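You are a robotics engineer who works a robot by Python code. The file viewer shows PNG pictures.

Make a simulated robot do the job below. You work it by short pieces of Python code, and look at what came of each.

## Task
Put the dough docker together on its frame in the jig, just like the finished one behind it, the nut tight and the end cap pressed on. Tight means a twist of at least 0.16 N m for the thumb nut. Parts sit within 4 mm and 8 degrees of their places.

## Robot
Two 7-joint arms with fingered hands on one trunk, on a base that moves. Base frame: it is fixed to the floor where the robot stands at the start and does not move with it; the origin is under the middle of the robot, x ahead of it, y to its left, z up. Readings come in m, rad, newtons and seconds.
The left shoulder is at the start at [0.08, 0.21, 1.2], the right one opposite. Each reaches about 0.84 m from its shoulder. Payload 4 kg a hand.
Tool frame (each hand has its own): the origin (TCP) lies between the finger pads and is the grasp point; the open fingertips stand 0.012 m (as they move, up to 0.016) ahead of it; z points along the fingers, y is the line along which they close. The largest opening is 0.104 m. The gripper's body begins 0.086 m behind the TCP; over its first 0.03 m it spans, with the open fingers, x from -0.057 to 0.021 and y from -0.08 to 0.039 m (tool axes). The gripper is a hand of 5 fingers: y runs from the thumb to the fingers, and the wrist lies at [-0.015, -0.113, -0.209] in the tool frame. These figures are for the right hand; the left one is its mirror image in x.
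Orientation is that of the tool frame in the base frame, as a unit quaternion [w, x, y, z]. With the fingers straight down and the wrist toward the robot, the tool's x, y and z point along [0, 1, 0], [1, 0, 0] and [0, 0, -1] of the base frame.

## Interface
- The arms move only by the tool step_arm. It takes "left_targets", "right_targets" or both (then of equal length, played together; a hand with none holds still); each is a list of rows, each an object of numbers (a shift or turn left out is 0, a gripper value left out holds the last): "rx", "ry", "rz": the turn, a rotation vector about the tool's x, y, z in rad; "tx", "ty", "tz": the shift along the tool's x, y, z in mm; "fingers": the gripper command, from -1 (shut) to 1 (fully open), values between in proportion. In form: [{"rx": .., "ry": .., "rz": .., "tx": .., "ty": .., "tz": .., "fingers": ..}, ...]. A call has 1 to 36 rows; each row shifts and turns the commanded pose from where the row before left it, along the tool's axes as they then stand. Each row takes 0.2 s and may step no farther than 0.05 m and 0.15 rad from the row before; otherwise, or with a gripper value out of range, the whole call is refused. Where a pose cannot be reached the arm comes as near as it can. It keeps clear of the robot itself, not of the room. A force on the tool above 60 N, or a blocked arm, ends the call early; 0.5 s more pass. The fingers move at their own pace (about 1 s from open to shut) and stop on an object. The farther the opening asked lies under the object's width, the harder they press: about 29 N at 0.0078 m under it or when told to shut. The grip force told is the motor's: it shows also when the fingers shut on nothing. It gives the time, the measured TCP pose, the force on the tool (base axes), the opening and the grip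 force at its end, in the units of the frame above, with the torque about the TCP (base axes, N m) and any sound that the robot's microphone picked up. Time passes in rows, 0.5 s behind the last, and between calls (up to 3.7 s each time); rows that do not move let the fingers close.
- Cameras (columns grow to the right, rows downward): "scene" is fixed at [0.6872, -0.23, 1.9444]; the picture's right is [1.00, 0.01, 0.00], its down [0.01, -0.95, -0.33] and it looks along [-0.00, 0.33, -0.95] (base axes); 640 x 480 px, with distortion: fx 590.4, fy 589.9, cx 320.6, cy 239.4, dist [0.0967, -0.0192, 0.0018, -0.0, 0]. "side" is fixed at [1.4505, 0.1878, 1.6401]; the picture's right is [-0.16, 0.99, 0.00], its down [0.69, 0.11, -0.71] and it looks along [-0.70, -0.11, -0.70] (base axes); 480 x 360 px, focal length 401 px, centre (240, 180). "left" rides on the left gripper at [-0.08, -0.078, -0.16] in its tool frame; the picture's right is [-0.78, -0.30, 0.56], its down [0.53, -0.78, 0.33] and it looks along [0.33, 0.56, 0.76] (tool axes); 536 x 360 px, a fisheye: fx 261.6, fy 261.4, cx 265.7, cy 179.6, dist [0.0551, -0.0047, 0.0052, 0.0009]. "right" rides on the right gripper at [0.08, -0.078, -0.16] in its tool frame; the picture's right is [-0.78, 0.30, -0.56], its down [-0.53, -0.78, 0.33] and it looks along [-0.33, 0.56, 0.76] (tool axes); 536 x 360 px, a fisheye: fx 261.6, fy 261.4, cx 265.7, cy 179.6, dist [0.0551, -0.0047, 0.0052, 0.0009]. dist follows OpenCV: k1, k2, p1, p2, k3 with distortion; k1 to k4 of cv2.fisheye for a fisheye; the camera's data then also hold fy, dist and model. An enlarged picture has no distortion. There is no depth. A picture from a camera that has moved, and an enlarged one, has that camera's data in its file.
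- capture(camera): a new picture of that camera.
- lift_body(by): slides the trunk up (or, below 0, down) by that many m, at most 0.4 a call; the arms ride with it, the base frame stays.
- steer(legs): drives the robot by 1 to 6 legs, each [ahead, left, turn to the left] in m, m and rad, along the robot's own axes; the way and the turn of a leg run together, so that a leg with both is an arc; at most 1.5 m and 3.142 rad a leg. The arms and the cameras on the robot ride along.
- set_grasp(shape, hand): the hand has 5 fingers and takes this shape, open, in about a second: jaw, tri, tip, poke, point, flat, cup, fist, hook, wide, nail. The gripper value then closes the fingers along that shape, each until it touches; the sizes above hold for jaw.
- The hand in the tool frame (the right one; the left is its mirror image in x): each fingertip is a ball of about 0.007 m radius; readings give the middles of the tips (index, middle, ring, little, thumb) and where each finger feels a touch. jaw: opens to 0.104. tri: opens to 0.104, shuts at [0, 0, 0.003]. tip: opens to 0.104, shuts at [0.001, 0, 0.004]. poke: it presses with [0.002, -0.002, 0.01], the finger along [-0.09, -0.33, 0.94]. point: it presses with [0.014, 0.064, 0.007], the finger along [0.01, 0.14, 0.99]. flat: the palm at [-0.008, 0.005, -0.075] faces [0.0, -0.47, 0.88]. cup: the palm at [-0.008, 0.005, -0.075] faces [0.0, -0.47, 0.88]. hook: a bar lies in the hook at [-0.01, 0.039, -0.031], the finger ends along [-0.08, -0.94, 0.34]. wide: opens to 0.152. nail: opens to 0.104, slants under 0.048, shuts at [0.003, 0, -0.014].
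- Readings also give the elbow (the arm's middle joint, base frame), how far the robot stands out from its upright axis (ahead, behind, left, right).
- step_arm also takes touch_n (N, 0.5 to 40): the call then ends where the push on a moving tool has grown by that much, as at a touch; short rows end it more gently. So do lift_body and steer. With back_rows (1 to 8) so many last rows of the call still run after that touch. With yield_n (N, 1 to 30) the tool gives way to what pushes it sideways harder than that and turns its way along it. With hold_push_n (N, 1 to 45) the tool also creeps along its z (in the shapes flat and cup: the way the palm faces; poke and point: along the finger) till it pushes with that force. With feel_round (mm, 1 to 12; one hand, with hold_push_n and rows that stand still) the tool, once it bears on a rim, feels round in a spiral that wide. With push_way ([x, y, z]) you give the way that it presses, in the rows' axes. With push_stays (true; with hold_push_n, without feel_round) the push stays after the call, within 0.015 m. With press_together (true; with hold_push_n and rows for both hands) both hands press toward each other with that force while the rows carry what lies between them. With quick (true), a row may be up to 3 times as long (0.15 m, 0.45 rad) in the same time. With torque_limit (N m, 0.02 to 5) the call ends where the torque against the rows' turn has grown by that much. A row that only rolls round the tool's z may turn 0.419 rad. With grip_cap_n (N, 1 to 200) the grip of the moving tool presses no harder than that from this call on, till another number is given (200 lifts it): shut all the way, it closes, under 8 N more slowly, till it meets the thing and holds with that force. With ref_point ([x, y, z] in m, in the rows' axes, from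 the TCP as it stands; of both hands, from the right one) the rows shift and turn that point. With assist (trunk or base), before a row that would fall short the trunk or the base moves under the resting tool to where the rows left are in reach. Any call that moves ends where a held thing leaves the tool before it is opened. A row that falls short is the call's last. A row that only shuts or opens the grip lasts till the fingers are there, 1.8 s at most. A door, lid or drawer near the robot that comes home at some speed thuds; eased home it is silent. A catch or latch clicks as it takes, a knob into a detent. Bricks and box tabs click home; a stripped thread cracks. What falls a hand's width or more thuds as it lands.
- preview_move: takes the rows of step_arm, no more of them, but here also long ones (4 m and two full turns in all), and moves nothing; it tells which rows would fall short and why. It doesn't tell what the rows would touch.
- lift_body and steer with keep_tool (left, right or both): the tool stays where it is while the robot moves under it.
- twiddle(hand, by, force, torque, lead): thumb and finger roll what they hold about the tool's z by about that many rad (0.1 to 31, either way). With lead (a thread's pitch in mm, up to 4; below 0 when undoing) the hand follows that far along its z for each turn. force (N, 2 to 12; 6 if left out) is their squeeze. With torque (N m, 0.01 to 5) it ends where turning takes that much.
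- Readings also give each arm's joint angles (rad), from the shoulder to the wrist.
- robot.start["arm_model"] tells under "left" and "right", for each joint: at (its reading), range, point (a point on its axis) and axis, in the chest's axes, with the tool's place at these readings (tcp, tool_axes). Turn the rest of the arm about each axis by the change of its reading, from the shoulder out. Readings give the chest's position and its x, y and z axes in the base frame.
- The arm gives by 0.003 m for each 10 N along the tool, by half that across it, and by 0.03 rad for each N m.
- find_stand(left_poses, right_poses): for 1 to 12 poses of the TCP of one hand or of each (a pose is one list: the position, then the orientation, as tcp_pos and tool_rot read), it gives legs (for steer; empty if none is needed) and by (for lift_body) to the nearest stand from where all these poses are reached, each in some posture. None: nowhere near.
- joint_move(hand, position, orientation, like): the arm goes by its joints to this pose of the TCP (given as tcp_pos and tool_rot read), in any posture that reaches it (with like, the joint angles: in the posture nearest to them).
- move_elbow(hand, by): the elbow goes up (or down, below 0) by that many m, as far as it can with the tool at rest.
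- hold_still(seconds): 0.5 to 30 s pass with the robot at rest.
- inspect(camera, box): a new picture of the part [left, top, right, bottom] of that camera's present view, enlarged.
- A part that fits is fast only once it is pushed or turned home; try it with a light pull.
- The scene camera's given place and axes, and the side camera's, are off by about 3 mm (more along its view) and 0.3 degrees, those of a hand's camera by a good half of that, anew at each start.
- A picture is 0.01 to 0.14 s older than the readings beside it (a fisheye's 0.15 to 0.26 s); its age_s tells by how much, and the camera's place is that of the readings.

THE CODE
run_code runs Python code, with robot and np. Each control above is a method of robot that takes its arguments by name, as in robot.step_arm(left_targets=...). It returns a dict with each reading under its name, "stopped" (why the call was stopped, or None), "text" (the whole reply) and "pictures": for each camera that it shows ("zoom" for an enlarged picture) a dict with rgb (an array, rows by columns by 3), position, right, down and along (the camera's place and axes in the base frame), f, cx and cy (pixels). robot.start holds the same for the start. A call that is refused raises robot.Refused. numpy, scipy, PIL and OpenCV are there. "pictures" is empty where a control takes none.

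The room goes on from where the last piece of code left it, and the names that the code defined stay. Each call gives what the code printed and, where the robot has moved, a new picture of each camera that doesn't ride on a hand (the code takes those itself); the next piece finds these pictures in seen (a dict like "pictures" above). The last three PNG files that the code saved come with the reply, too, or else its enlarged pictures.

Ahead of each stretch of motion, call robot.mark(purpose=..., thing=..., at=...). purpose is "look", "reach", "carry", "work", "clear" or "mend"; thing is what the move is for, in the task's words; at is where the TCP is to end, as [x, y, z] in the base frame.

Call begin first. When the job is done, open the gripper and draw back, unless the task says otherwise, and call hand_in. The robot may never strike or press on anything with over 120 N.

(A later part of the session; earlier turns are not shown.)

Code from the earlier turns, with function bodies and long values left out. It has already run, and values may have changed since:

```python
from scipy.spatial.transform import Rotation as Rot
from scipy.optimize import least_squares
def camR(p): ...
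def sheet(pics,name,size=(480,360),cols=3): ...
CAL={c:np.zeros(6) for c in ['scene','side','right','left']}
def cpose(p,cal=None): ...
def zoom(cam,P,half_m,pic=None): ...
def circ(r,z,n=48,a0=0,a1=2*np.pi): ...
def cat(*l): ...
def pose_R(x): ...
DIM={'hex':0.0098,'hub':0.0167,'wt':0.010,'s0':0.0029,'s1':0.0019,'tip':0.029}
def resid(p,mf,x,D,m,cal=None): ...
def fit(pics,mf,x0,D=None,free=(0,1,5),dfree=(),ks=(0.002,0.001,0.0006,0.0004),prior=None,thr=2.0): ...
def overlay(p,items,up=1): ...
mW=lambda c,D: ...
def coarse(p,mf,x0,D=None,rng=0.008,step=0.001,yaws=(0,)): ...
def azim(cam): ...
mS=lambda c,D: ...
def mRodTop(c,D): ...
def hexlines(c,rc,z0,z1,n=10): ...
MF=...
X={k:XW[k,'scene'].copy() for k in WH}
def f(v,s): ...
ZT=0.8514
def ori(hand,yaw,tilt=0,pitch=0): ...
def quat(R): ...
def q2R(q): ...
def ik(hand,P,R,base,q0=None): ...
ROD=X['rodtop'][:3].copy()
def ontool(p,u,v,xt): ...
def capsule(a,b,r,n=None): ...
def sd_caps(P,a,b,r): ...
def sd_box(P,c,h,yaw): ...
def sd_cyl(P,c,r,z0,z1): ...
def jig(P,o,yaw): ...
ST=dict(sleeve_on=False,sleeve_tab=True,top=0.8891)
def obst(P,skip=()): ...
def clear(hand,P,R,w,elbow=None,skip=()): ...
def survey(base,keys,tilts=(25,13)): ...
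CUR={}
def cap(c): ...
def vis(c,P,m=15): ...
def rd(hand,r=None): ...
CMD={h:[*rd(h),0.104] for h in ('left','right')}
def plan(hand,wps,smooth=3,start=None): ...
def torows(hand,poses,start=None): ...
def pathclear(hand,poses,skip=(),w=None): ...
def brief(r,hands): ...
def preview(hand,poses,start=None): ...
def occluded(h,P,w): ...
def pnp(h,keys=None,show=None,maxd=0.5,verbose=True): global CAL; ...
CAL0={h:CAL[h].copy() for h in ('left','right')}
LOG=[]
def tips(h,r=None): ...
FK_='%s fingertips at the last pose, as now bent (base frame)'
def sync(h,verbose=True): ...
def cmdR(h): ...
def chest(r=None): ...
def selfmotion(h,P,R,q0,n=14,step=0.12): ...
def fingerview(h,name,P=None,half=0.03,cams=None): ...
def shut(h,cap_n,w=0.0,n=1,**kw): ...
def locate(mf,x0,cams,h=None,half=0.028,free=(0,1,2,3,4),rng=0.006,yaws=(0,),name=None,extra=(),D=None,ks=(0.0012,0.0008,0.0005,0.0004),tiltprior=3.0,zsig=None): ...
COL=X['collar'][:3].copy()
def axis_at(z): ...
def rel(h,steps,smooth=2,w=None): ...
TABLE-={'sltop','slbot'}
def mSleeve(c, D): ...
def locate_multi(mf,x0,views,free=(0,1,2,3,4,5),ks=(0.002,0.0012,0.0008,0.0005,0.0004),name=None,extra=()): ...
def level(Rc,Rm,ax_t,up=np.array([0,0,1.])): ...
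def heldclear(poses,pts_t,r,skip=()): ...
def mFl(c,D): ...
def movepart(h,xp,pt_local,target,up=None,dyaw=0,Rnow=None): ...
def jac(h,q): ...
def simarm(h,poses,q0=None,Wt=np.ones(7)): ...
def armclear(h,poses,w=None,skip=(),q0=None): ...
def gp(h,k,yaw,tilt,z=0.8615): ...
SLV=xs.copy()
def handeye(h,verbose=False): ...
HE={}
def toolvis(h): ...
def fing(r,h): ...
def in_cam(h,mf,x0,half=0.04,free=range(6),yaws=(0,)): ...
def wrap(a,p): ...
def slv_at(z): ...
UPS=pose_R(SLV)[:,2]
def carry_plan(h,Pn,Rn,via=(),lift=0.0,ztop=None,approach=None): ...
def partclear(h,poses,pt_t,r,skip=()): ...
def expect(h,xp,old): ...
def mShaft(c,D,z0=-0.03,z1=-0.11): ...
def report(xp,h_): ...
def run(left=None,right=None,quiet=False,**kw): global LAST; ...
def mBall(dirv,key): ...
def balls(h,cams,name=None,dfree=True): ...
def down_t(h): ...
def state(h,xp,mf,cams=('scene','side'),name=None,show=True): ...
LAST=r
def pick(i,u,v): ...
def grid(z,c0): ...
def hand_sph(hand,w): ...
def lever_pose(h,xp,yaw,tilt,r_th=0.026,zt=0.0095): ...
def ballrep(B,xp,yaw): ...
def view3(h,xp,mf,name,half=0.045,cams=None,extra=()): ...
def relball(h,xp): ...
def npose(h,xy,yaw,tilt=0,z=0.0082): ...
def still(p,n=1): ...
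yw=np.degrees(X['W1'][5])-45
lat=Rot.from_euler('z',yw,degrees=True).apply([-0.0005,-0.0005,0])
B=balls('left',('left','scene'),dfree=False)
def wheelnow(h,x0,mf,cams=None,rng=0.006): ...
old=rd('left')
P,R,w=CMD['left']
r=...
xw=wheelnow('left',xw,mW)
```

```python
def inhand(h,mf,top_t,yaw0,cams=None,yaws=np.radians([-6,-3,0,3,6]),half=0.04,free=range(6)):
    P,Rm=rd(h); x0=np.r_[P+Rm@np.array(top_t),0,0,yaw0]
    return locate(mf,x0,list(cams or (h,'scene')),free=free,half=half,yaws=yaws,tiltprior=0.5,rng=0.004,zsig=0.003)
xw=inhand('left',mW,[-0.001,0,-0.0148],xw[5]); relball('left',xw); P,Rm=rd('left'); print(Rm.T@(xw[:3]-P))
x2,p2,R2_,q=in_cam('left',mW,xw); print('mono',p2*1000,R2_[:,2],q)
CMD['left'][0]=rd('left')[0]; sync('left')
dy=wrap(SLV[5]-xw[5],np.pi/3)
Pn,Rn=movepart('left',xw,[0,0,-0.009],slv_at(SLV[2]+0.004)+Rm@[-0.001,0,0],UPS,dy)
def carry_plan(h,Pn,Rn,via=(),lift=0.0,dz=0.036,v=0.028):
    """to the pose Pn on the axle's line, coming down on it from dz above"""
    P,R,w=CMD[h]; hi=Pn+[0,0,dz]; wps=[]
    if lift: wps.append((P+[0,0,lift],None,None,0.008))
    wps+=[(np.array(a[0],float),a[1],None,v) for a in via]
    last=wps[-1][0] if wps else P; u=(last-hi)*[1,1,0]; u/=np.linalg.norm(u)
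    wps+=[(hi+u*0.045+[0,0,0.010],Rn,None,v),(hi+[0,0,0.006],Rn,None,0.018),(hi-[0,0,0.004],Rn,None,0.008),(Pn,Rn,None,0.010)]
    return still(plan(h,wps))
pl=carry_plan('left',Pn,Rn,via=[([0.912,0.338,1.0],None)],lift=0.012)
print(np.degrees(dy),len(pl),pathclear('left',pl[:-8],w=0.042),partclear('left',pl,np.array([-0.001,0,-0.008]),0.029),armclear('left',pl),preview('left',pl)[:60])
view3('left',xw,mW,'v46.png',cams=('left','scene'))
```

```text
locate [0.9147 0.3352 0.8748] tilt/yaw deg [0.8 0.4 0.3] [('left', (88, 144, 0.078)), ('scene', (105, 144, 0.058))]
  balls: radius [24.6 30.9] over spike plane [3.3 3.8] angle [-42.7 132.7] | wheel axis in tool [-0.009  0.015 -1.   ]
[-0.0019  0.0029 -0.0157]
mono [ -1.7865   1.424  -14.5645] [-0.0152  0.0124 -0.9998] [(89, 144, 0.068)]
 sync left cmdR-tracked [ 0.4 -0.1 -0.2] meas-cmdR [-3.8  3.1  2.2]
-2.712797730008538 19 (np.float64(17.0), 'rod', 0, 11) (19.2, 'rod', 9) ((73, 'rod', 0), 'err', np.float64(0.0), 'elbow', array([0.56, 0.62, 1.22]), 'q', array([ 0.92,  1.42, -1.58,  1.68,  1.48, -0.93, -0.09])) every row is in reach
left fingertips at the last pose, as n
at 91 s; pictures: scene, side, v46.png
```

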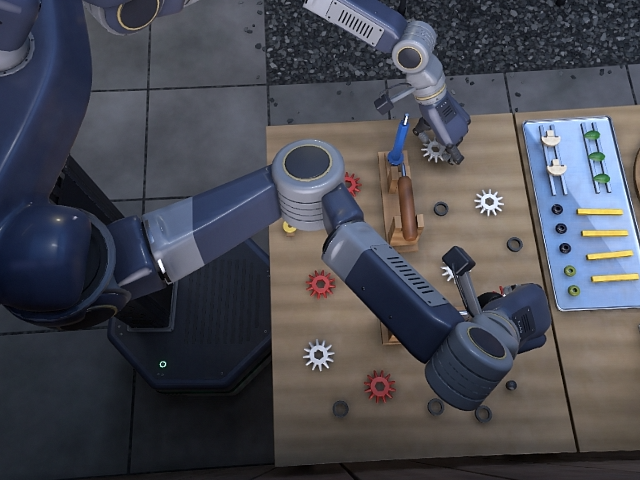

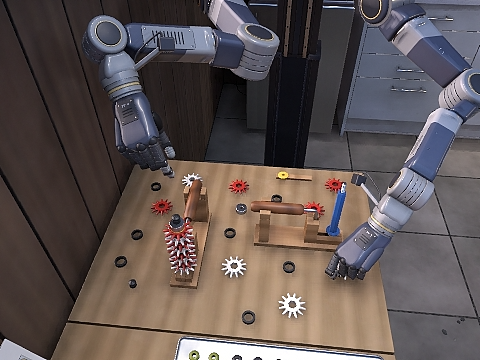

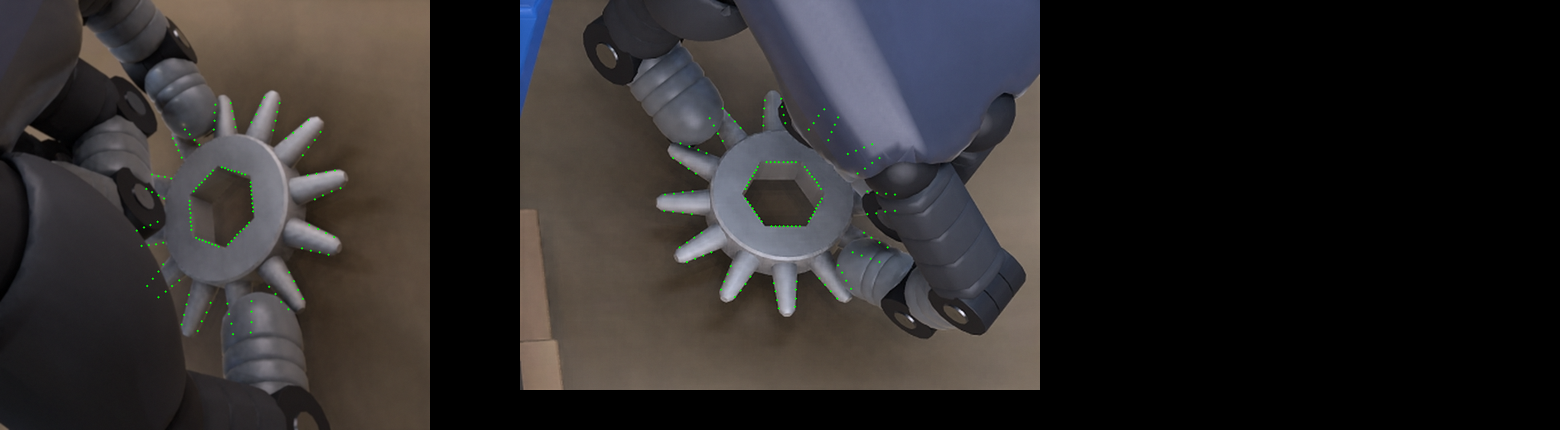

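```python
Pn,Rn=movepart('left',xw,[0,0,-0.009],slv_at(SLV[2]+0.004)+Rm@[0.0012,0,0],UPS,dy)
pl=carry_plan('left',Pn,Rn,via=[([0.912,0.338,1.0],None)],lift=0.012)
old=rd('left')
robot.mark(purpose='carry',thing='first white wheel',at=list(map(float,Pn)))
r=run(left=pl); fing(r,'left')
Rc,C=pnp('left')
x0=expect('left',xw,old)
xw=locate(mW,x0,['left','scene','side'],free=range(6),half=0.04,tiltprior=0.5,rng=0.004,zsig=0.003); report(xw,0.009)
x2,p2,R2_,q=in_cam('left',mW,xw); print('mono',p2*1000,R2_[:,2],q)
view3('left',xw,mW,'v47.png',half=0.036,extra=[(mSleeve,SLV,DIM)])
```

```text
t=94.6 stopped=None
 left: P=[0.8307 0.3078 1.0243] P-cmd=[-0.5 -0.5  1.8] rot-cmd=[-3.2  4.5  2.7] F=[-1.5, -0.2, -0.3] w=0.0408 grip=5.3 elbow=[0.5563, 0.6251, 1.2278]
  > left_touch: [[-0.0005, 0.0245, -0.0096], -, -, -, [-0.0022, -0.0248, -0.0096]]
  w 0.0408 grip 5.3 tips [[-0.001, 0.0268, -0.0132], [-0.001, -0.028, -0.0155]] touch [[-0.0005, 0.0245, -0.0096], None, None, None, [-0.0022, -0.0248, -0.0096]] meanF None P [0.8307, 0.3078, 1.0243]
 pnp left [-0.15 -0.4   1.87 -2.03  1.11  0.62] sd [0.31 0.23 0.27 0.09 0.15 0.05] {'R2': 0.03, 'R1': 0.05, 'S1': 0.04, 'S2': 0.03, 'nut': 0.23, 'R3': 0.07, 'S3': 0.07, 'W3': 0.08, 'S4': 0.08}
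 locate [0.8313 0.3064 1.0389] tilt/yaw deg [-0.1  1.4 -2.6] [('left', (37, 144, 0.179)), ('scene', (72, 144, 0.089)), ('side', (19, 144, 0.189))]
 bottom off axis mm [0.28 2.12] over sleeve top 4.7 over collar 140.9 yaw err -0.2 tilt [-0.1  1.4]
mono [ -2.2527  -0.119  -15.7422] [ 0.0819 -0.0024 -0.9966] [(101, 144, 0.059)]
at 95 s; pictures: scene, side, v47.png
```

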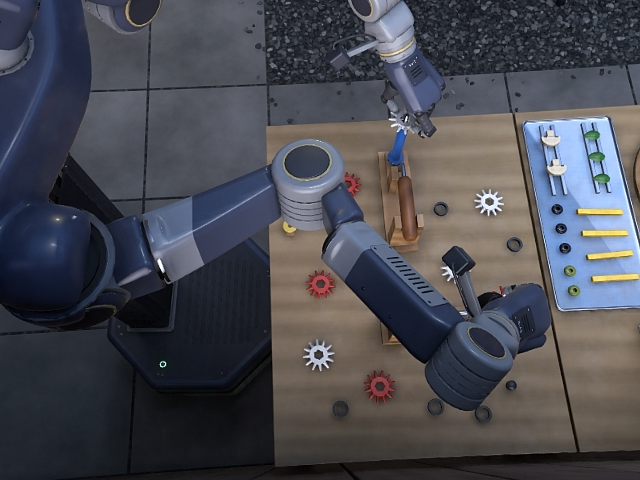

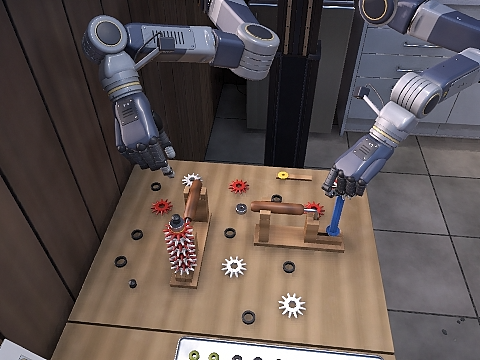

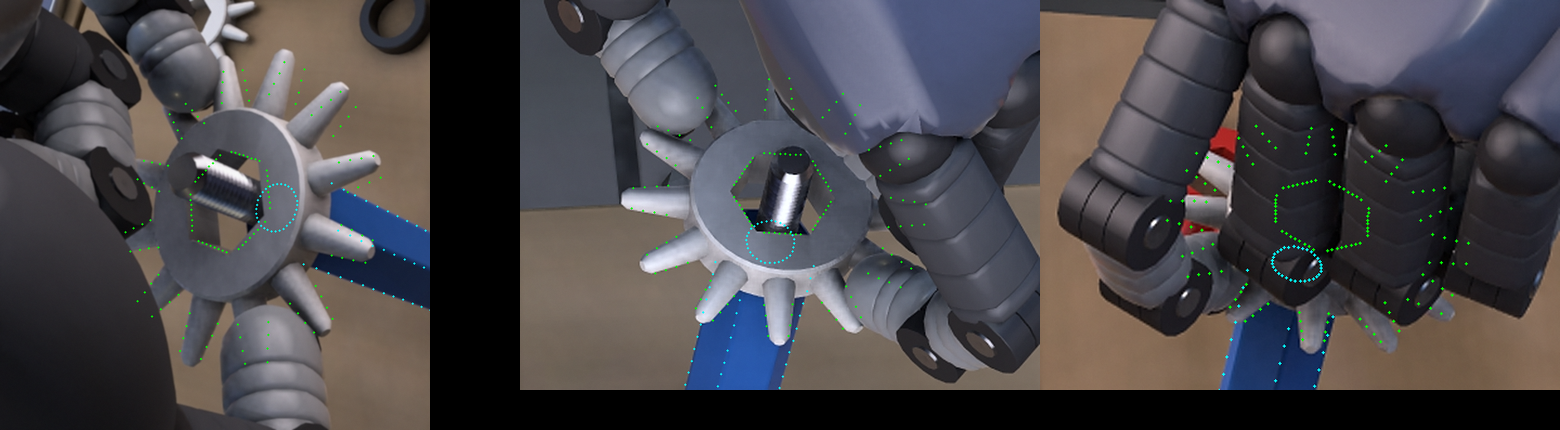

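```python
print(CUR['left']['position']-(rd('left')[0]+rd('left')[1]@HE['left'][0]))
print('left only',x2[:3],np.degrees(x2[3:]))
zs=[zoom(c,x2[:3],0.036,CUR[c] if c=='left' else None) for c in ('left','scene','side')]
x,_,q,_=fit([zs[1]],mW,coarse(zs[1],mW,x2,rng=0.003,step=0.0005),free=(0,1,3,4,5),ks=(0.0012,0.0008,0.0005,0.0004)); print('scene only',x[:3],np.degrees(x[3:]),q)
x,_,q,_=fit(zs[:2],mW,x2,free=range(6),ks=(0.0012,0.0008,0.0005,0.0004)); print('both',x[:3],np.degrees(x[3:]),q); xw=x; report(xw,0.009)
xr,_,q,_=fit(zs[:2],lambda c,D:circ(D['rodf'],0,24),X['rodtop'],free=(0,1,2),ks=(0.001,0.0006,0.0004)); print('rod top',(xr-X['rodtop'])[:3]*1000,q)
sheet([overlay(z,[(mW,x,DIM),(mRodTop,xr,DIM)]) for z in zs],'v48.png',size=(560,480),cols=3)
```

```text
[ 0.0001 -0.0011 -0.0004]
left only [0.8315 0.3066 1.0404] [-3.9164  3.0589 -2.4678]
scene only [0.8311 0.3053 1.0404] [-3.6492  2.29   -2.6636] [(88, 144, 0.06)]
both [0.8318 0.3066 1.04  ] [-3.4353  3.0567 -2.2468] [(104, 144, 0.062), (48, 144, 0.113)]
 bottom off axis mm [0.53 1.85] over sleeve top 5.8 over collar 141.9 yaw err 0.1 tilt [-3.4  3.1]
rod top [ 0.1844 -0.1288  0.0273] [(21, 24, 0.036), (22, 24, 0.034)]
at 95 s; pictures: v48.png
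```

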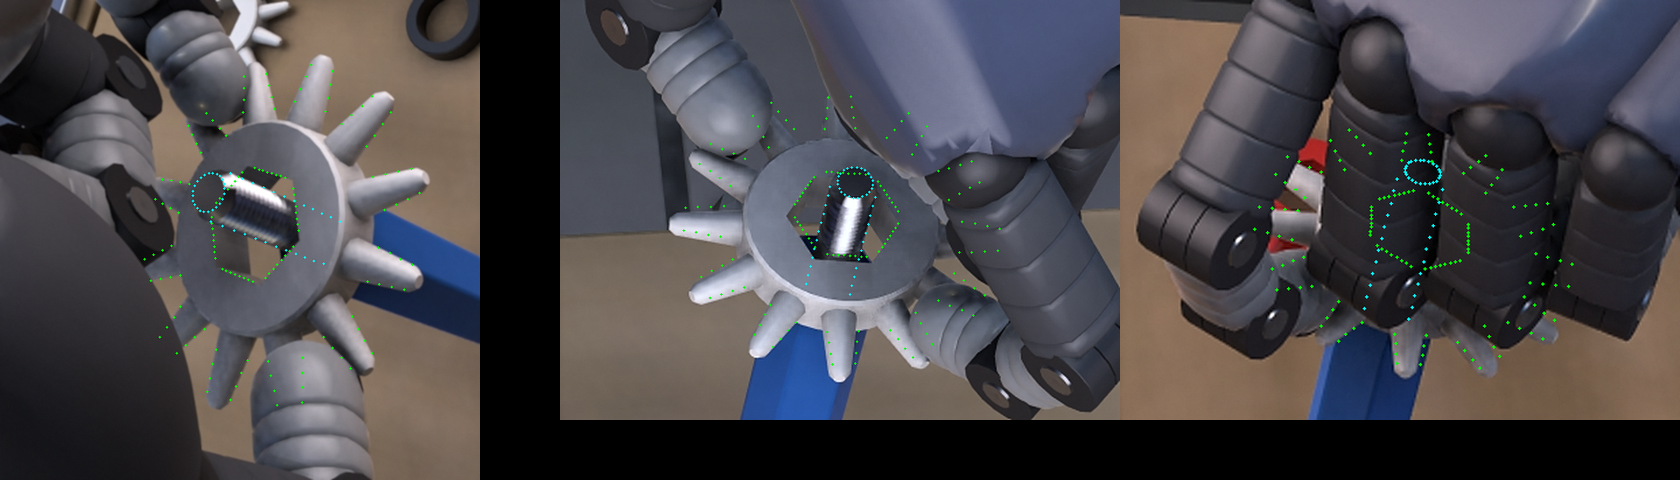

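```python
old=rd('left'); P,R,w=CMD['left']; lat=np.array([-0.0001,-0.0017,0])
r=run(left=[(P+lat,R,w),(P+lat-[0,0,0.001],R,w)]+[(P+lat-[0,0,dz],R,w) for dz in (0.004,0.007,0.010,0.013,0.016,0.016,0.016)],touch_n=2.5); fing(r,'left')
Rc,C=pnp('left')
x0=expect('left',xw,old)
x2,p2,R2_,q=in_cam('left',mW,x0); print('mono',p2*1000,R2_[:,2],q); report(x2,0.009)
view3('left',x2,mW,'v49.png',half=0.036)
```

```text
t=96.6 stopped=None
 left: P=[0.8308 0.3072 1.0082] P-cmd=[-0.3  0.6  1.7] rot-cmd=[-3.2  4.5  2.7] F=[-0.2, 0.5, 0.6] w=0.0408 grip=5.5 elbow=[0.5575, 0.6243, 1.217]
  > left_touch: [[-0.001, 0.0243, -0.0103], -, -, -, [-0.002, -0.0247, -0.0089]]
  w 0.0408 grip 5.5 tips [[-0.001, 0.0268, -0.0132], [-0.001, -0.028, -0.0155]] touch [[-0.001, 0.0243, -0.0103], None, None, None, [-0.002, -0.0247, -0.0089]] meanF [0.35, 0.52, 0.76] P [0.8308, 0.3072, 1.0082]
 pnp left [ 0.58  0.03  2.98 -0.83 -0.7   1.53] sd [0.22 0.21 0.17 0.09 0.1  0.04] {'R2': 0.04, 'R1': 0.05, 'S1': 0.05, 'S2': 0.03, 'nut': 0.22, 'R3': 0.07, 'S3': 0.08, 'W3': 0.09, 'S4': 0.07, 'W4': 0.08}
mono [ -2.1268   0.0431 -15.5237] [ 0.0813  0.0001 -0.9967] [(94, 144, 0.047)]
 bottom off axis mm [-0.07  0.08] over sleeve top -10.2 over collar 126.0 yaw err -0.0 tilt [-3.8  3.2]
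at 97 s; pictures: scene, side, v49.png
```

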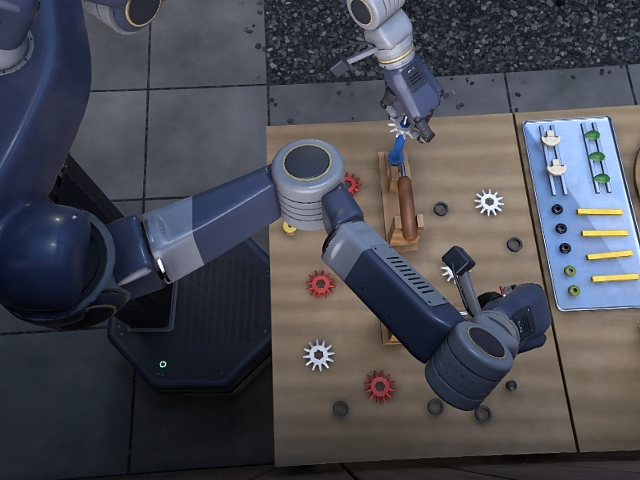

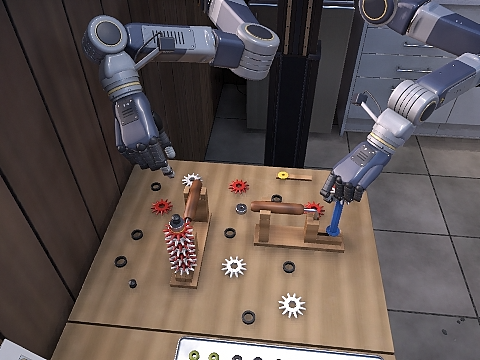

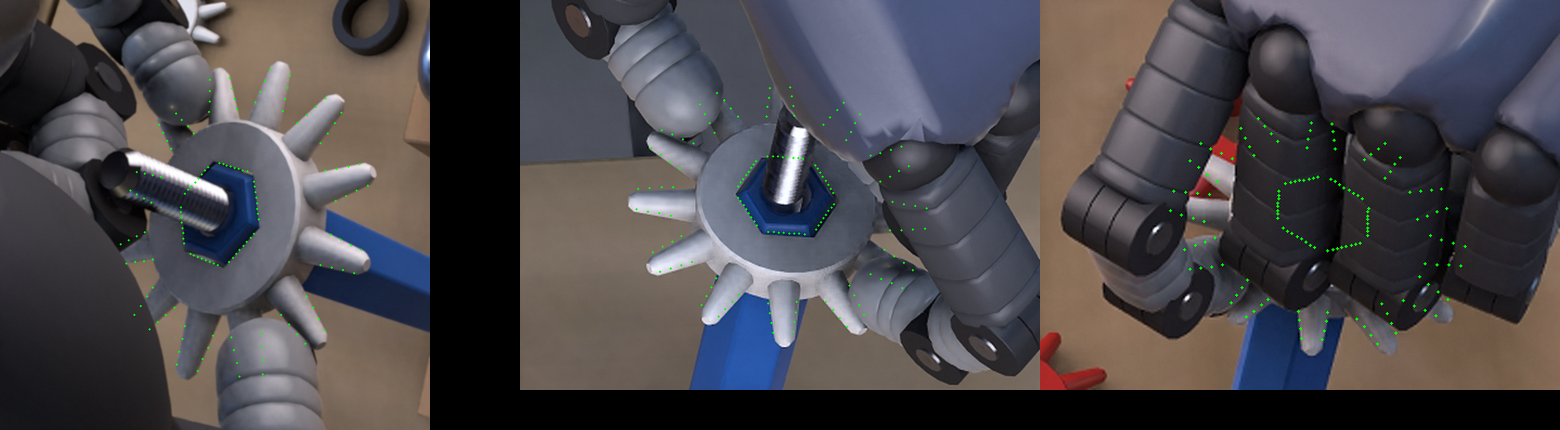

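```python
MF['rodflat']=lambda c,D:circ(D['rodf'],0,24); X['rodflat']=X['rodtop'].copy()
def release(h,extra=0.005,w_open=0.058):
    P,R,w=CMD[h]; P=P-[0,0,extra]
    return [(P+[0,0,extra*0.4],R,w),(P,R,w),(P,R,w_open),(P,R,w_open),(P,R,w_open)]
def goto_plan(h,tgt,R,w,vias,start,up=0.052,hov=0.012):
    P,R0_,w0=start
    wps=[(P+[0,0,up],None,None,0.02)]+[(np.array(a[0],float),a[1],w if len(a)<3 else a[2],0.032) for a in vias]+[(tgt+[0,0,0.055],R,w,0.03),(tgt+[0,0,hov+0.008],R,w,0.018),(tgt+[0,0,hov],R,w,0.008)]
    return still(plan(h,wps,start=start),2)
rl=release('left')
robot.mark(purpose='clear',thing='first white wheel',at=[0.831,0.307,1.055])
r=run(left=rl); fing(r,'left')
ST['top']=0.905
k='S1'; yw=-40; tgt,R=npose('left',X[k],yw)
pl=goto_plan('left',tgt,R,0.038,[([0.785,0.265,1.06],None),([0.735,0.20,0.98],R)],CMD['left'])
print(len(pl),pathclear('left',pl[3:]),armclear('left',pl),preview('left',pl)[:60])
sheet([zoom(c,np.r_[ROD[:2],0.92],0.05) for c in ('scene','side')],'v50.png',size=(560,420),cols=2)
```

```text
t=98.1 stopped=None
 left: P=[0.8324 0.3056 1.0024] P-cmd=[ 1.3 -1.   0.9] rot-cmd=[-3.2  4.5  2.7] F=[-0.5, -0.7, 0.4] w=0.0576 grip=0.1 elbow=[0.5556, 0.6214, 1.2137]
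  w 0.0576 grip 0.1 tips [[-0.0003, 0.0356, -0.0075], [-0.0005, -0.0366, -0.0073]] touch None meanF [-0.2, 0.21, -0.17] P [0.8324, 0.3056, 1.0024]
19 (np.float64(21.3), 'rod', 0, 16) ((146, 'rod', 15), 'err', np.float64(0.0), 'elbow', array([0.6 , 0.54, 1.12]), 'q', array([ 0.63,  1.02, -1.99,  1.81,  0.42, -0.89,  0.9 ])) every row is in reach
left fingertips at the last pose, as n
at 98 s; pictures: scene, side, v50.png
```

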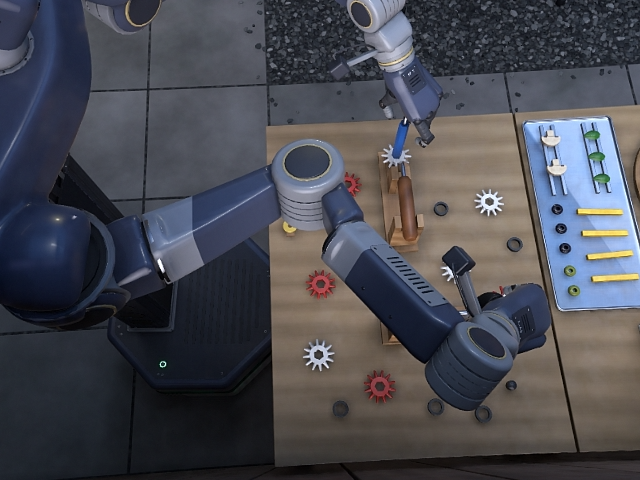

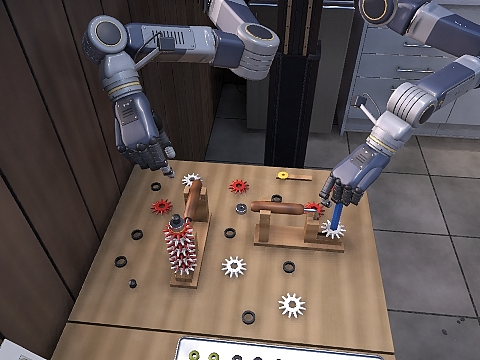

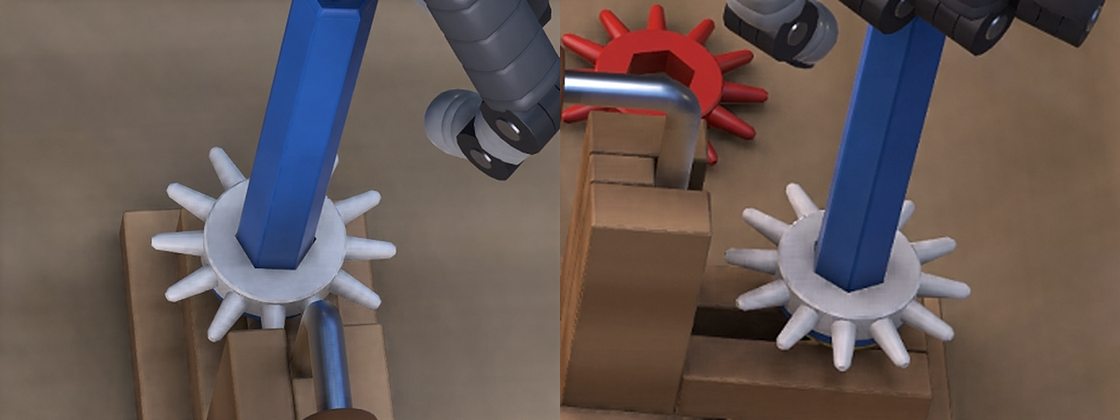

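```python
def pnp(h,keys=None,maxd=0.5,verbose=True,extra=()):
    cap(h); w=LAST[h+'_width']
    keys=[k for k in (set(TABLE if keys is None else keys)|set(extra))-{'nut'} if vis(h,X[k][:3],12) and not occluded(h,X[k][:3],w) and np.linalg.norm(X[k][:3]-CUR[h]['position'])<maxd]
    keys=sorted(keys,key=lambda k:np.linalg.norm(X[k][:3]-CUR[h]['position']))[:9]
    CAL[h]=CAL0[h].copy(); zs={}; ms={}
    for k in keys:
        z=zoom(h,X[k][:3],0.036 if k[0] in 'WR' else 0.024,CUR[h])
        x=coarse(z,MF[k],X[k],rng=0.005,step=0.0005); x,D,q,m=fit([z],MF[k],x,free=(0,1,2,5) if k[0] in 'WR' else (0,1,2),ks=(0.0012,0.0008,0.0005),prior=lambda y:(y[2:3]-X[k][2])*100)
        if q[0][0]>0.42*q[0][1]: zs[k]=z; ms[k]=m[0]
    def f(v,s):
        r=[]
        for k in ms:
            e=resid(zs[k],MF[k],X[k],DIM,ms[k],v*1e-3); r.append(np.sign(e)*s*np.sqrt(np.log1p((e/s)**2))/0.3)
        return np.concatenate(r+[(v-CAL0[h]*1e3)/np.array([2.5,2.5,2.5,1.2,1.2,1.2])])
    v=CAL0[h]*1e3
    for s_ in (3,0.5,0.15): o=least_squares(f,v,args=(s_,),max_nfev=15); v=o.x
    CAL[h]=v*1e-3; sd=np.sqrt(np.diag(np.linalg.inv(o.jac.T@o.jac)))
    pc=dict(CUR[h]); pc['cam']=h; Rc,C=cpose(pc)
    LOG.append(dict(h=h,Rc=Rc,C=C,rd=rd(h),cal=CAL[h].copy(),sd=sd,q=LAST[h+'_joint angles'],t=LAST['time']))
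    if verbose: print(' pnp',h,np.round(v,1),'sd',np.round(sd,1),' '.join(f"{k}:{np.median(abs(resid(zs[k],MF[k],X[k],DIM,ms[k]))):.2f}" for k in ms))
    return Rc,C
CAL0['left']=np.array([0.7,0.0,2.7,-0.4,0.3,1.1])*1e-3; CAL0['right']=np.array([1.5,-1.8,-1.2,0.2,1.1,-2.0])*1e-3
PINCH={'left':np.array([-0.0017,0.0,-0.014]),'right':np.array([0.0017,0.0,-0.014])}
def hover_check(h,k,yw,name=None):
    pnp(h); Pv,Rv=toolvis(h); c=Pv+Rv@PINCH[h]; e=Rot.from_euler('z',-yw,degrees=True).apply(c-np.r_[X[k][:2],ZT])
    Pm,Rm=rd(h); er=Rot.from_euler('z',-yw,degrees=True).apply(Pm+Rm@PINCH[h]-np.r_[X[k][:2],ZT])
    print(' hover',k,'along/across/height vis',np.round(e*1000,1),'reading',np.round(er*1000,1),'yaw err',round(np.degrees(np.arctan2(Rv[1,1],Rv[0,1]))-yw,1))
    if name: view3(h,X[k],MF[k],name,half=0.045)
    return np.r_[X[k][:2],ZT]-c
robot.mark(purpose='reach',thing='spacer',at=list(map(float,tgt)))
r=run(left=pl)
dd=hover_check('left','S1',yw,'v51.png')
```

```text
t=102.6 stopped=None
 left: P=[0.716  0.1655 0.8596] P-cmd=[0.6 0.7 1.5] rot-cmd=[-1.  -2.7 -1.7] F=[0.3, -0.3, 0.5] w=0.0386 grip=0.2 elbow=[0.5965, 0.543, 1.1239]
 pnp left [-0.6 -1.4  3.7 -1.9  0.3  1.1] sd [0.4 0.4 0.2 0.1 0.1 0. ] wa2:0.10 S1:0.07 R3:0.06 R2:0.04 S3:0.12 W3:0.08
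 hover S1 along/across/height vis [ 2.1  0.5 22.5] reading [ 0.5  0.7 22.2] yaw err -0.2
at 103 s; pictures: scene, side, v51.png
```

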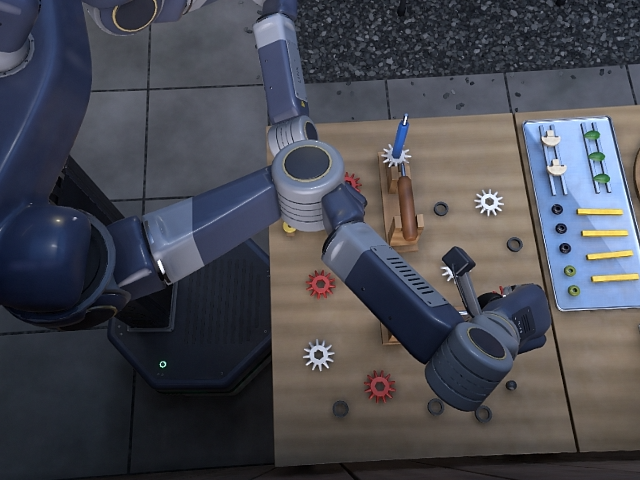

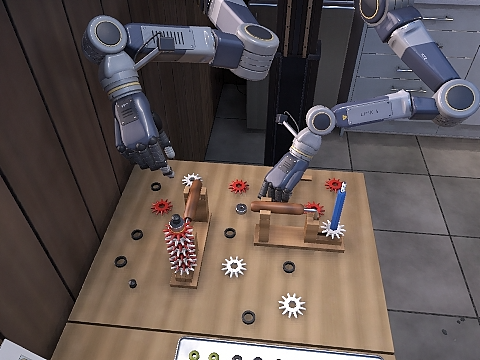

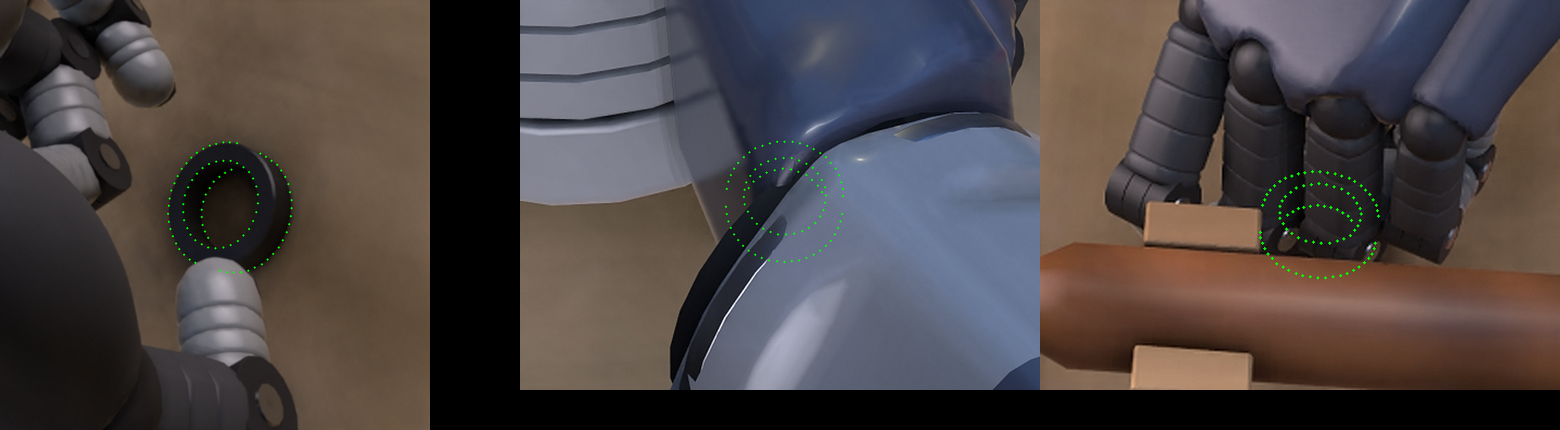

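```python
def grab(h,k,dd,w_close,cap_n=5,hc=0.0092,lift=0.016):
    P,R,w=CMD[h]; lat=np.r_[dd[:2],0]; drop=-dd[2]-hc-0.0015
    run(**{h:[(P+lat*a-[0,0,drop*b],R,w) for a,b in ((0.8,0.4),(1,0.8),(1,1))]},quiet=True)
    for i in range(3):
        r=run(**{h:[tuple(CMD[h])]*(3 if i==0 else 2)},hold_push_n=3,quiet=True)
        if r['stopped'] or r[h+'_ft_force'][2]>1.6: break
    print('  pressed',i,r[h+'_ft_force'],r[h+'_tcp_pos'],[None if t is None else np.round(np.array(t)*1000).tolist() for t in np.array(r.get(h+'_touch') or [None]*5,object)[[0,4]]])
    TABLE.discard(k); P,R,w=CMD[h]
    r=run(**{h:[(P,R,w_close)]*5},hold_push_n=3,grip_cap_n=cap_n,quiet=True)
    for i in range(3):
        if r['stopped'] or r[h+'_grip_force']>0.6*cap_n: break
        r=run(**{h:[tuple(CMD[h])]*2},hold_push_n=3,quiet=True)
    print('  shut',i,r[h+'_width'],r[h+'_grip_force'],np.round(np.array(r[h+'_fingertips'])[[0,4]]*1000,1).tolist())
    P,R,w=CMD[h]
    r=run(**{h:[(P+[0,0,lift*a],R,w) for a in (0.5,1)]},quiet=True)
    print('  lifted',r[h+'_width'],r[h+'_grip_force'],np.round(np.array(r[h+'_fingertips'])[[0,4]]*1000,1).tolist(),[None if t is None else np.round(np.array(t)*1000).tolist() for t in np.array(r.get(h+'_touch') or [None]*5,object)[[0,4]]])
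    return r
def tool_fit(h,mf,top_t,yaw0=0.0,yaws=(0,),half=0.036,free=range(6),name=None):
    """held part's pose in the tool frame from the hand camera alone"""
    cap(h); z=zoom(h,CUR[h]['position']+camR(CUR[h]).T@HE[h][1]@(np.array(top_t)-HE[h][0]),half,CUR[h])
    Rc,C=cpose(z); Rt=Rc.T@HE[h][1]; Pt=C-Rt@HE[h][0]; x0=np.r_[Pt+Rt@np.array(top_t),0,0,yaw0]; best=None
    for roll in (0,0.08,-0.08,0.16,-0.16):
        x0[3:5]=(Rt[:,1]*roll)[:2]; x=coarse(z,mf,x0,rng=0.004,step=0.0005,yaws=yaws)
        x,_,q,_=fit([z],mf,x,free=free,ks=(0.0012,0.0008,0.0005,0.0004),prior=lambda y:np.r_[y[3:5]*0.5,(y[2]-x0[2])*40])
        if best is None or q[0][0]>best[1][0][0]: best=(x,q)
    x,q=best; pt=Rt.T@(x[:3]-Pt); Rp=Rt.T@pose_R(x)
    print('  in hand: top',np.round(pt*1000,1),'axis',np.round(Rp[:,2],3),q)
    if name: sheet([overlay(z,[(mf,x,DIM)])],name,size=(440,440),cols=1)
    return pt,Rp,x
def toworld(h,pt,Rp,P=None,R=None):
    if P is None: P,R=rd(h)
    Rw=R@Rp; z=Rw[:,2]; t=np.cross([0,0,1],z); n=np.linalg.norm(t); t=t/max(n,1e-9)*np.arcsin(n); Rz=Rot.from_rotvec(t).as_matrix().T@Rw
    return np.r_[P+R@pt,t[:2],np.arctan2(Rz[1,0],Rz[0,0])]
r=grab('left','S1',dd,0.012)
if not r['stopped']: pt,Rp,x=tool_fit('left',mS,[-0.0017,0,-0.0135],free=(0,1,2,3,4),half=0.028,name='v52.png')
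```

```text
pressed 1 [0.7, 0.5, 4.2] [0.7151, 0.1659, 0.8418] [[-5.0, 22.0, -7.0], None]
  shut 0 0.0226 4.7 [[-3.0, 18.1, -13.6], [-2.2, -20.4, -14.8]]
  lifted 0.0226 5.1 [[-1.6, 17.6, -13.6], [-2.2, -20.4, -14.8]] [[-1.0, 13.0, -12.0], [-3.0, -14.0, -15.0]]
  in hand: top [ -3.1  -0.6 -15.5] axis [ 0.011  0.024 -1.   ] [(68, 92, 0.074)]
at 108 s; pictures: scene, side, v52.png
```

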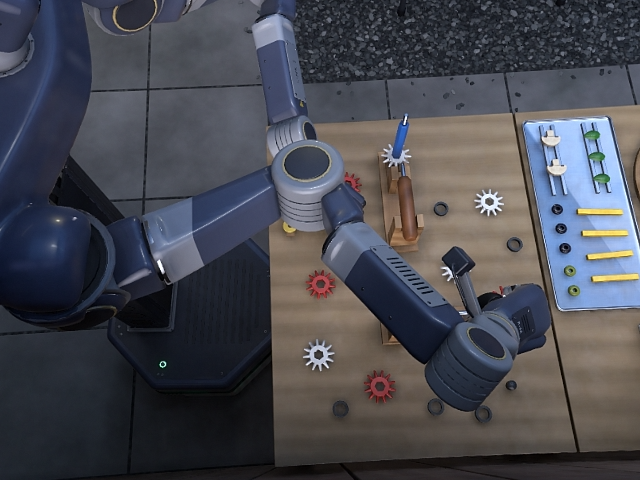

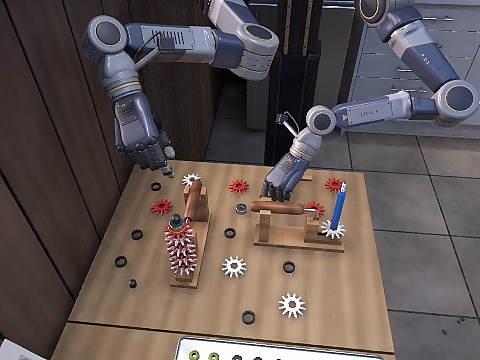

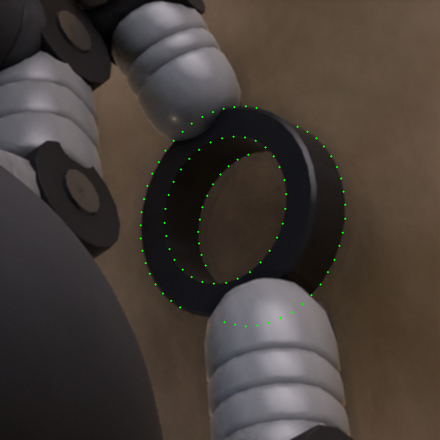

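```python
def mSlUp(c,D):
    a=azim(c); return cat(circ(D['sl_b'],0,12,a-1.2,a+1.2),hexlines(c,D['sl_c'],-0.007,min(-0.012,max(-0.09,ST['top']+0.022-SLV[2])),24))
def sleeve_update(cams=('scene','side'),name=None):
    global SLV,UPS
    zs=[zoom(c,SLV[:3]+[0,0,-0.008],0.04,CUR[c] if c in('left','right') else None) for c in cams]; zs=[z for z in zs if z is not None]
    xr,_,qr,_=fit(zs,MF['rodflat'],X['rodflat'],free=(0,1),ks=(0.0015,0.0008,0.0004))
    if sum(a[0] for a in qr)>=16: X['rodflat']=xr
    best=None
    for dy in np.radians([0,-6,6,-12,12]):
        x,_,q,_=fit(zs,mSlUp,SLV+[0,0,0,0,0,dy],free=(0,1,5),ks=(0.0012,0.0008,0.0005,0.0004)); s=sum(a[0] for a in q)
        if best is None or s>best[0]+2: best=(s,x,q)
    s,x,q=best; print('  sleeve moved',np.round((x-SLV)[:2]*1000,2),'yaw',round(np.degrees(x[5]),1),q,'rod',np.round((xr[:3]-ROD)*1000,2),qr)
    if s>30: SLV=x
    if name: sheet([overlay(z,[(mSlUp,x,DIM),(MF['rodflat'],xr,DIM)]) for z in zs],name,size=(480,360),cols=3)
HT={'W':0.009,'R':0.009,'S':0.0078}
def carry(h,k,pt,Rp,via,dyaw=None,over=0.004,go=True):
    CMD[h][0]=rd(h)[0]; xp=toworld(h,pt,Rp); Rm=rd(h)[1]
    dy=np.radians(dyaw or 0)
    if k[0] in 'WR': dy+=wrap(SLV[5]-xp[5]-dy,np.pi/3)
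    side=Rot.from_euler('z',dy).apply(Rm[:,0])*(0.0008 if h=='left' else -0.0008)
    Pn,Rn=movepart(h,xp,[0,0,-HT[k[0]]],slv_at(SLV[2]+over)+side,None,dy)
    via=[(a[0],Rot.from_euler('z',dy*a[1]).as_matrix()@CMD[h][1]) for a in via]
    pl=still(carry_plan(h,Pn,Rn,via=via,lift=0.008))
    far=[p for p in pl if np.hypot(*(p[0]-Pn)[:2])>0.002]
    pc=pathclear(h,far,w=LAST[h+'_width']); qc=partclear(h,pl,pt+[0,0,0.007],0.029 if k[0] in 'WR' else 0.014); ac=armclear(h,pl); pv=preview(h,pl)
    print('  carry',len(pl),'turn',round(np.degrees(dy),1),pc,qc,ac,pv[:22])
    return pl,Pn,(pc[0]>3 and qc[0]>4 and ac[0][0]>10 and pv.startswith('every'))
def over_check(h,k,name=None,cams=None):
    pnp(h,extra=['rodflat']); mf=MF[k]
    xe=toworld(h,pt,Rp,*toolvis(h))
    p2,R2,x=tool_fit(h,mf,pt,xe[5],yaws=np.radians([-4,0,4]) if k[0] in 'WR' else (0,),free=range(6) if k[0] in 'WR' else (0,1,2,3,4),half=0.036 if k[0] in 'WR' else 0.026)
    report(x,HT[k[0]])
    zs=[zoom(c,x[:3],0.036 if k[0] in 'WR' else 0.026,CUR[c] if c in('left','right') else None) for c in (cams or (h,'scene'))]
    y,_,q,_=fit(zs,mf,x,free=(0,1,2),ks=(0.0012,0.0008,0.0005,0.0004)); print('  stereo',q,end=''); report(y,HT[k[0]])
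    if name: sheet([overlay(z,[(mf,y,DIM),(mSlUp,SLV,DIM),(MF['rodflat'],X['rodflat'],DIM)]) for z in zs],name,size=(520,430),cols=3)
    return x,y,p2,R2
sleeve_update()
pl,Pn,ok=carry('left','S1',pt,Rp,[([0.745,0.23,1.02],0)])
if ok:
    robot.mark(purpose='carry',thing='spacer',at=list(map(float,Pn)))
    r=run(left=pl)
    x,y,pt,Rp=over_check('left','S1','v53.png')
```

```text
sleeve moved [-0.34 -0.18] yaw 56.0 [(52, 84, 0.113), (42, 84, 0.064)] rod [-1.19 -0.22  0.  ] [(24, 24, 0.04), (21, 24, 0.069)]
  carry 22 turn 0.0 (np.float64(20.7), 'rod', 13, 14) (18.3, 'rod', 13) ((148, 'rod', 1), 'err', np.float64(0.0), 'elbow', array([0.56, 0.62, 1.23]), 'q', array([ 0.91,  1.46, -1.61,  1.71,  1.37, -0.91,  0.14])) every row is in reach

t=112.2 stopped=None
 left: P=[0.8354 0.3091 1.0211] P-cmd=[ 1.8  2.5 -0.5] rot-cmd=[-1.8 -0.8 -1.7] F=[-0.6, -0.1, 0.0] w=0.0226 grip=5.2 elbow=[0.5638, 0.6226, 1.234]
  > left_touch: [[-0.0014, 0.0129, -0.0118], -, -, -, [-0.0026, -0.0142, -0.0151]]
 pnp left [ 0.5 -1.2  3.6 -1.3 -0.2  0.5] sd [0.2 0.2 0.2 0.1 0.1 0. ] rodflat:0.14 R2:0.03 R1:0.06 S2:0.04 R3:0.08 S3:0.05 W2:0.09 W3:0.09 S4:0.08
  in hand: top [ -3.   -0.5 -15.3] axis [ 0.029  0.038 -0.999] [(56, 92, 0.083)]
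 bottom off axis mm [4.3  2.05] over sleeve top 3.9 over collar 140.0 yaw err 4.0 tilt [0.  2.6]
  stereo [(53, 92, 0.084), (70, 92, 0.07)] bottom off axis mm [4.15 1.99] over sleeve top 4.0 over collar 140.2 yaw err 4.0 tilt [0.  2.6]
at 112 s; pictures: scene, side, v53.png
```

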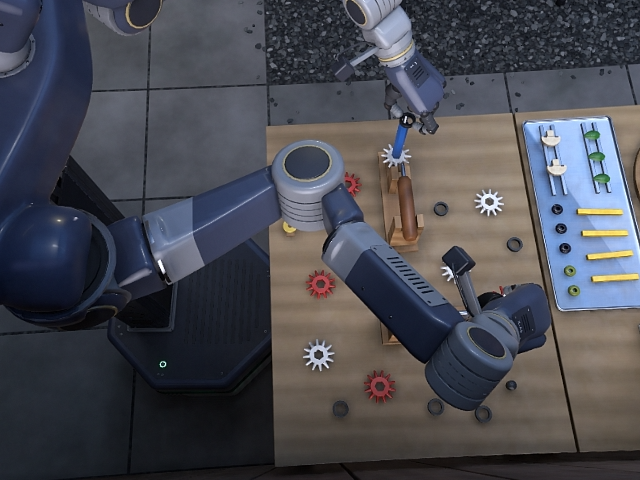

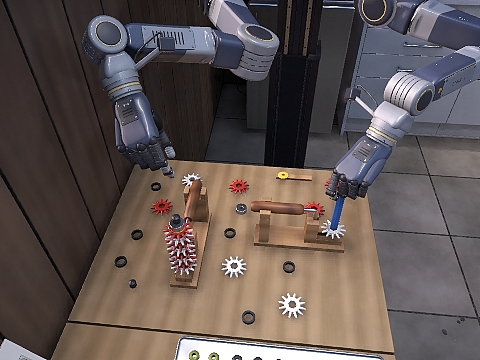

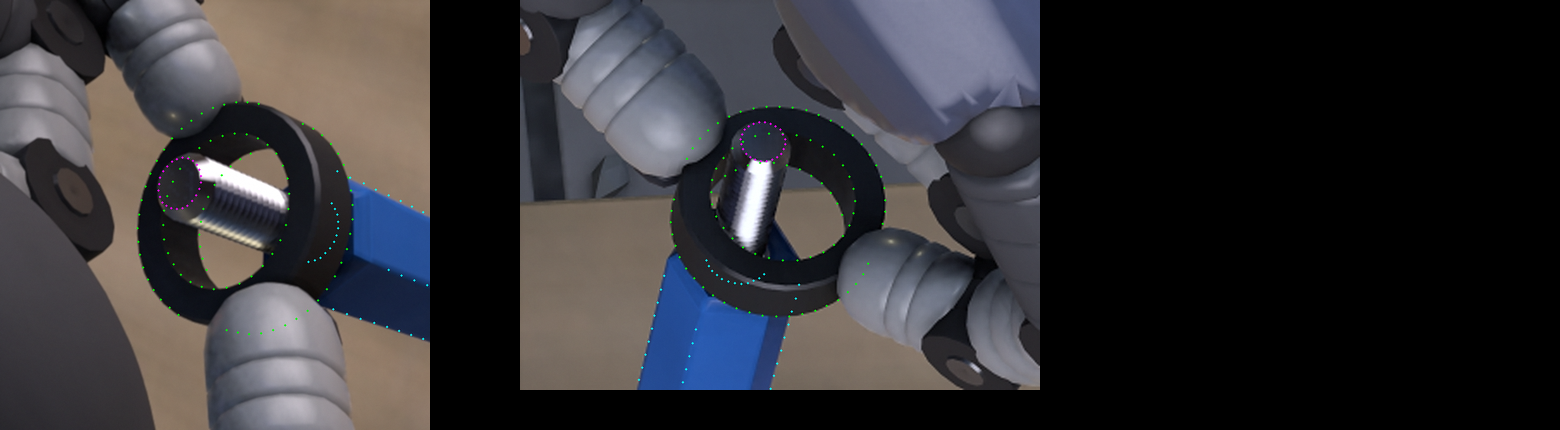

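```python
def sleeve_update(cams=('scene','side'),name=None):
    global SLV,UPS
    zs=[zoom(c,SLV[:3]+[0,0,-0.008],0.04,CUR[c] if c in('left','right') else None) for c in cams]; zs=[z for z in zs if z is not None]
    xr,_,qr,_=fit(zs,MF['rodflat'],X['rodflat'],free=(0,1),ks=(0.0015,0.0008,0.0004))
    rod_ok=sum(a[0] for a in qr)>=16
    if rod_ok: X['rodflat']=xr
    rt=X['rodflat'][:3]; onrod=COL+(rt-COL)*(SLV[2]-COL[2])/(rt[2]-COL[2])
    def pr(y):
        b=y[:3]-pose_R(y)[:,2]*0.13; return np.r_[(b-COL)[:2]*1000*0.3,(y[:2]-onrod[:2])*1000*(0.15 if rod_ok else 0.03)]
    best=None
    for dy in np.radians([0,-6,6,-12,12]):
        x,_,q,_=fit(zs,mSlUp,SLV+[0,0,0,0,0,dy],free=(0,1,3,4,5),ks=(0.0012,0.0008,0.0005,0.0004),prior=pr); s=sum(a[0] for a in q)
        if best is None or s>best[0]+2: best=(s,x,q)
    s,x,q=best; print('  sleeve top',np.round((x[:2]-ROD[:2])*1000,2),'yaw',round(np.degrees(x[5]),1),'tilt',np.round(np.degrees(x[3:5]),2),q,'rod',np.round((xr[:2]-ROD[:2])*1000,2),qr)
    if s>30: SLV=x; UPS=pose_R(x)[:,2]
    if name: sheet([overlay(z,[(mSlUp,x,DIM),(MF['rodflat'],xr,DIM)]) for z in zs],name,size=(480,360),cols=3)
def sync(h,verbose=False):
    g=lambda row:np.array(robot.preview_move(**{h+'_targets':[row]})[FK_%h])
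    o=g({'tx':0}).mean(0); a=g({'tz':-1450}).mean(0)-o; b=g({'ty':1450}).mean(0)-o
    z=-a/np.linalg.norm(a); y=b-z*(b@z); y/=np.linalg.norm(y); R=np.c_[np.cross(y,z),y,z]
    P=o-R@np.array(LAST[h+'_fingertips']).mean(0)
    if verbose: print('  sync',h,'meas-cmd',np.round((rd(h)[0]-P)*1000,1),np.round(Rot.from_matrix(rd(h)[1]@R.T).as_rotvec()*1000,1))
    CMD[h][0]=P; CMD[h][1]=R
sync('left',True)
sleeve_update(('scene','side','left')); report(y,0.0078)
print('vis-reading',np.round((toolvis('left')[0]-rd('left')[0])*1000,1),'vis-cmd',np.round((toolvis('left')[0]-CMD['left'][0])*1000,1))
def insert(h,k,y,depth=0.013,dyaw=True):
    b=y[:3]+pose_R(y)@[0,0,-HT[k[0]]]; dy=wrap(SLV[5]-y[5],np.pi/3) if (k[0] in 'WR' and dyaw) else 0.0
    Pn,Rn=movepart(h,y,[0,0,-HT[k[0]]],slv_at(b[2]),None,dy); P,R,w=CMD[h]; over=b[2]-SLV[2]
    rows=[] if np.linalg.norm(Pn-P)<0.003 else [((P+Pn)/2,Rn,w)]
    rows+=[(Pn,Rn,w),(Pn-[0,0,max(over-0.003,0.0005)],Rn,w)]
    rows+=[(Pn-[0,0,over+d],Rn,w) for d in np.r_[np.arange(0,0.0061,0.003),np.arange(0.010,depth,0.004),depth]]
    r=run(**{h:rows},touch_n=2.5,quiet=True); print('  inserted',r['stopped'],r[h+'_ft_force'],r[h+'_width'],r[h+'_grip_force'])
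    return r
r=insert('left','S1',y)
pt2,Rp2,x=tool_fit('left',mS,pt,free=(0,1,2,3,4),half=0.028,name='v54.png')
```

```text
sync left meas-cmd [-0.2  1.2  0. ] [-1.4 -0.4 -1.9]
  sleeve top [-0.83 -0.55] yaw 59.7 tilt [ 0.32 -0.23] [(46, 84, 0.067), (33, 84, 0.114), (67, 84, 0.023)] rod [-1.05 -0.14] [(17, 24, 0.105), (6, 24, 0.215), (19, 24, 0.057)]
 bottom off axis mm [4.23 1.72] over sleeve top 4.0 over collar 140.2 yaw err 0.3 tilt [0.  2.6]
vis-reading [ 2.  -1.1  0.5] vis-cmd [1.8 0.1 0.6]
  inserted None [0.4, -0.3, 0.0] 0.0224 5.5
  in hand: top [ -2.6  -0.5 -15. ] axis [ 0.041  0.048 -0.998] [(54, 92, 0.085)]
at 114 s; pictures: scene, side, v54.png
```

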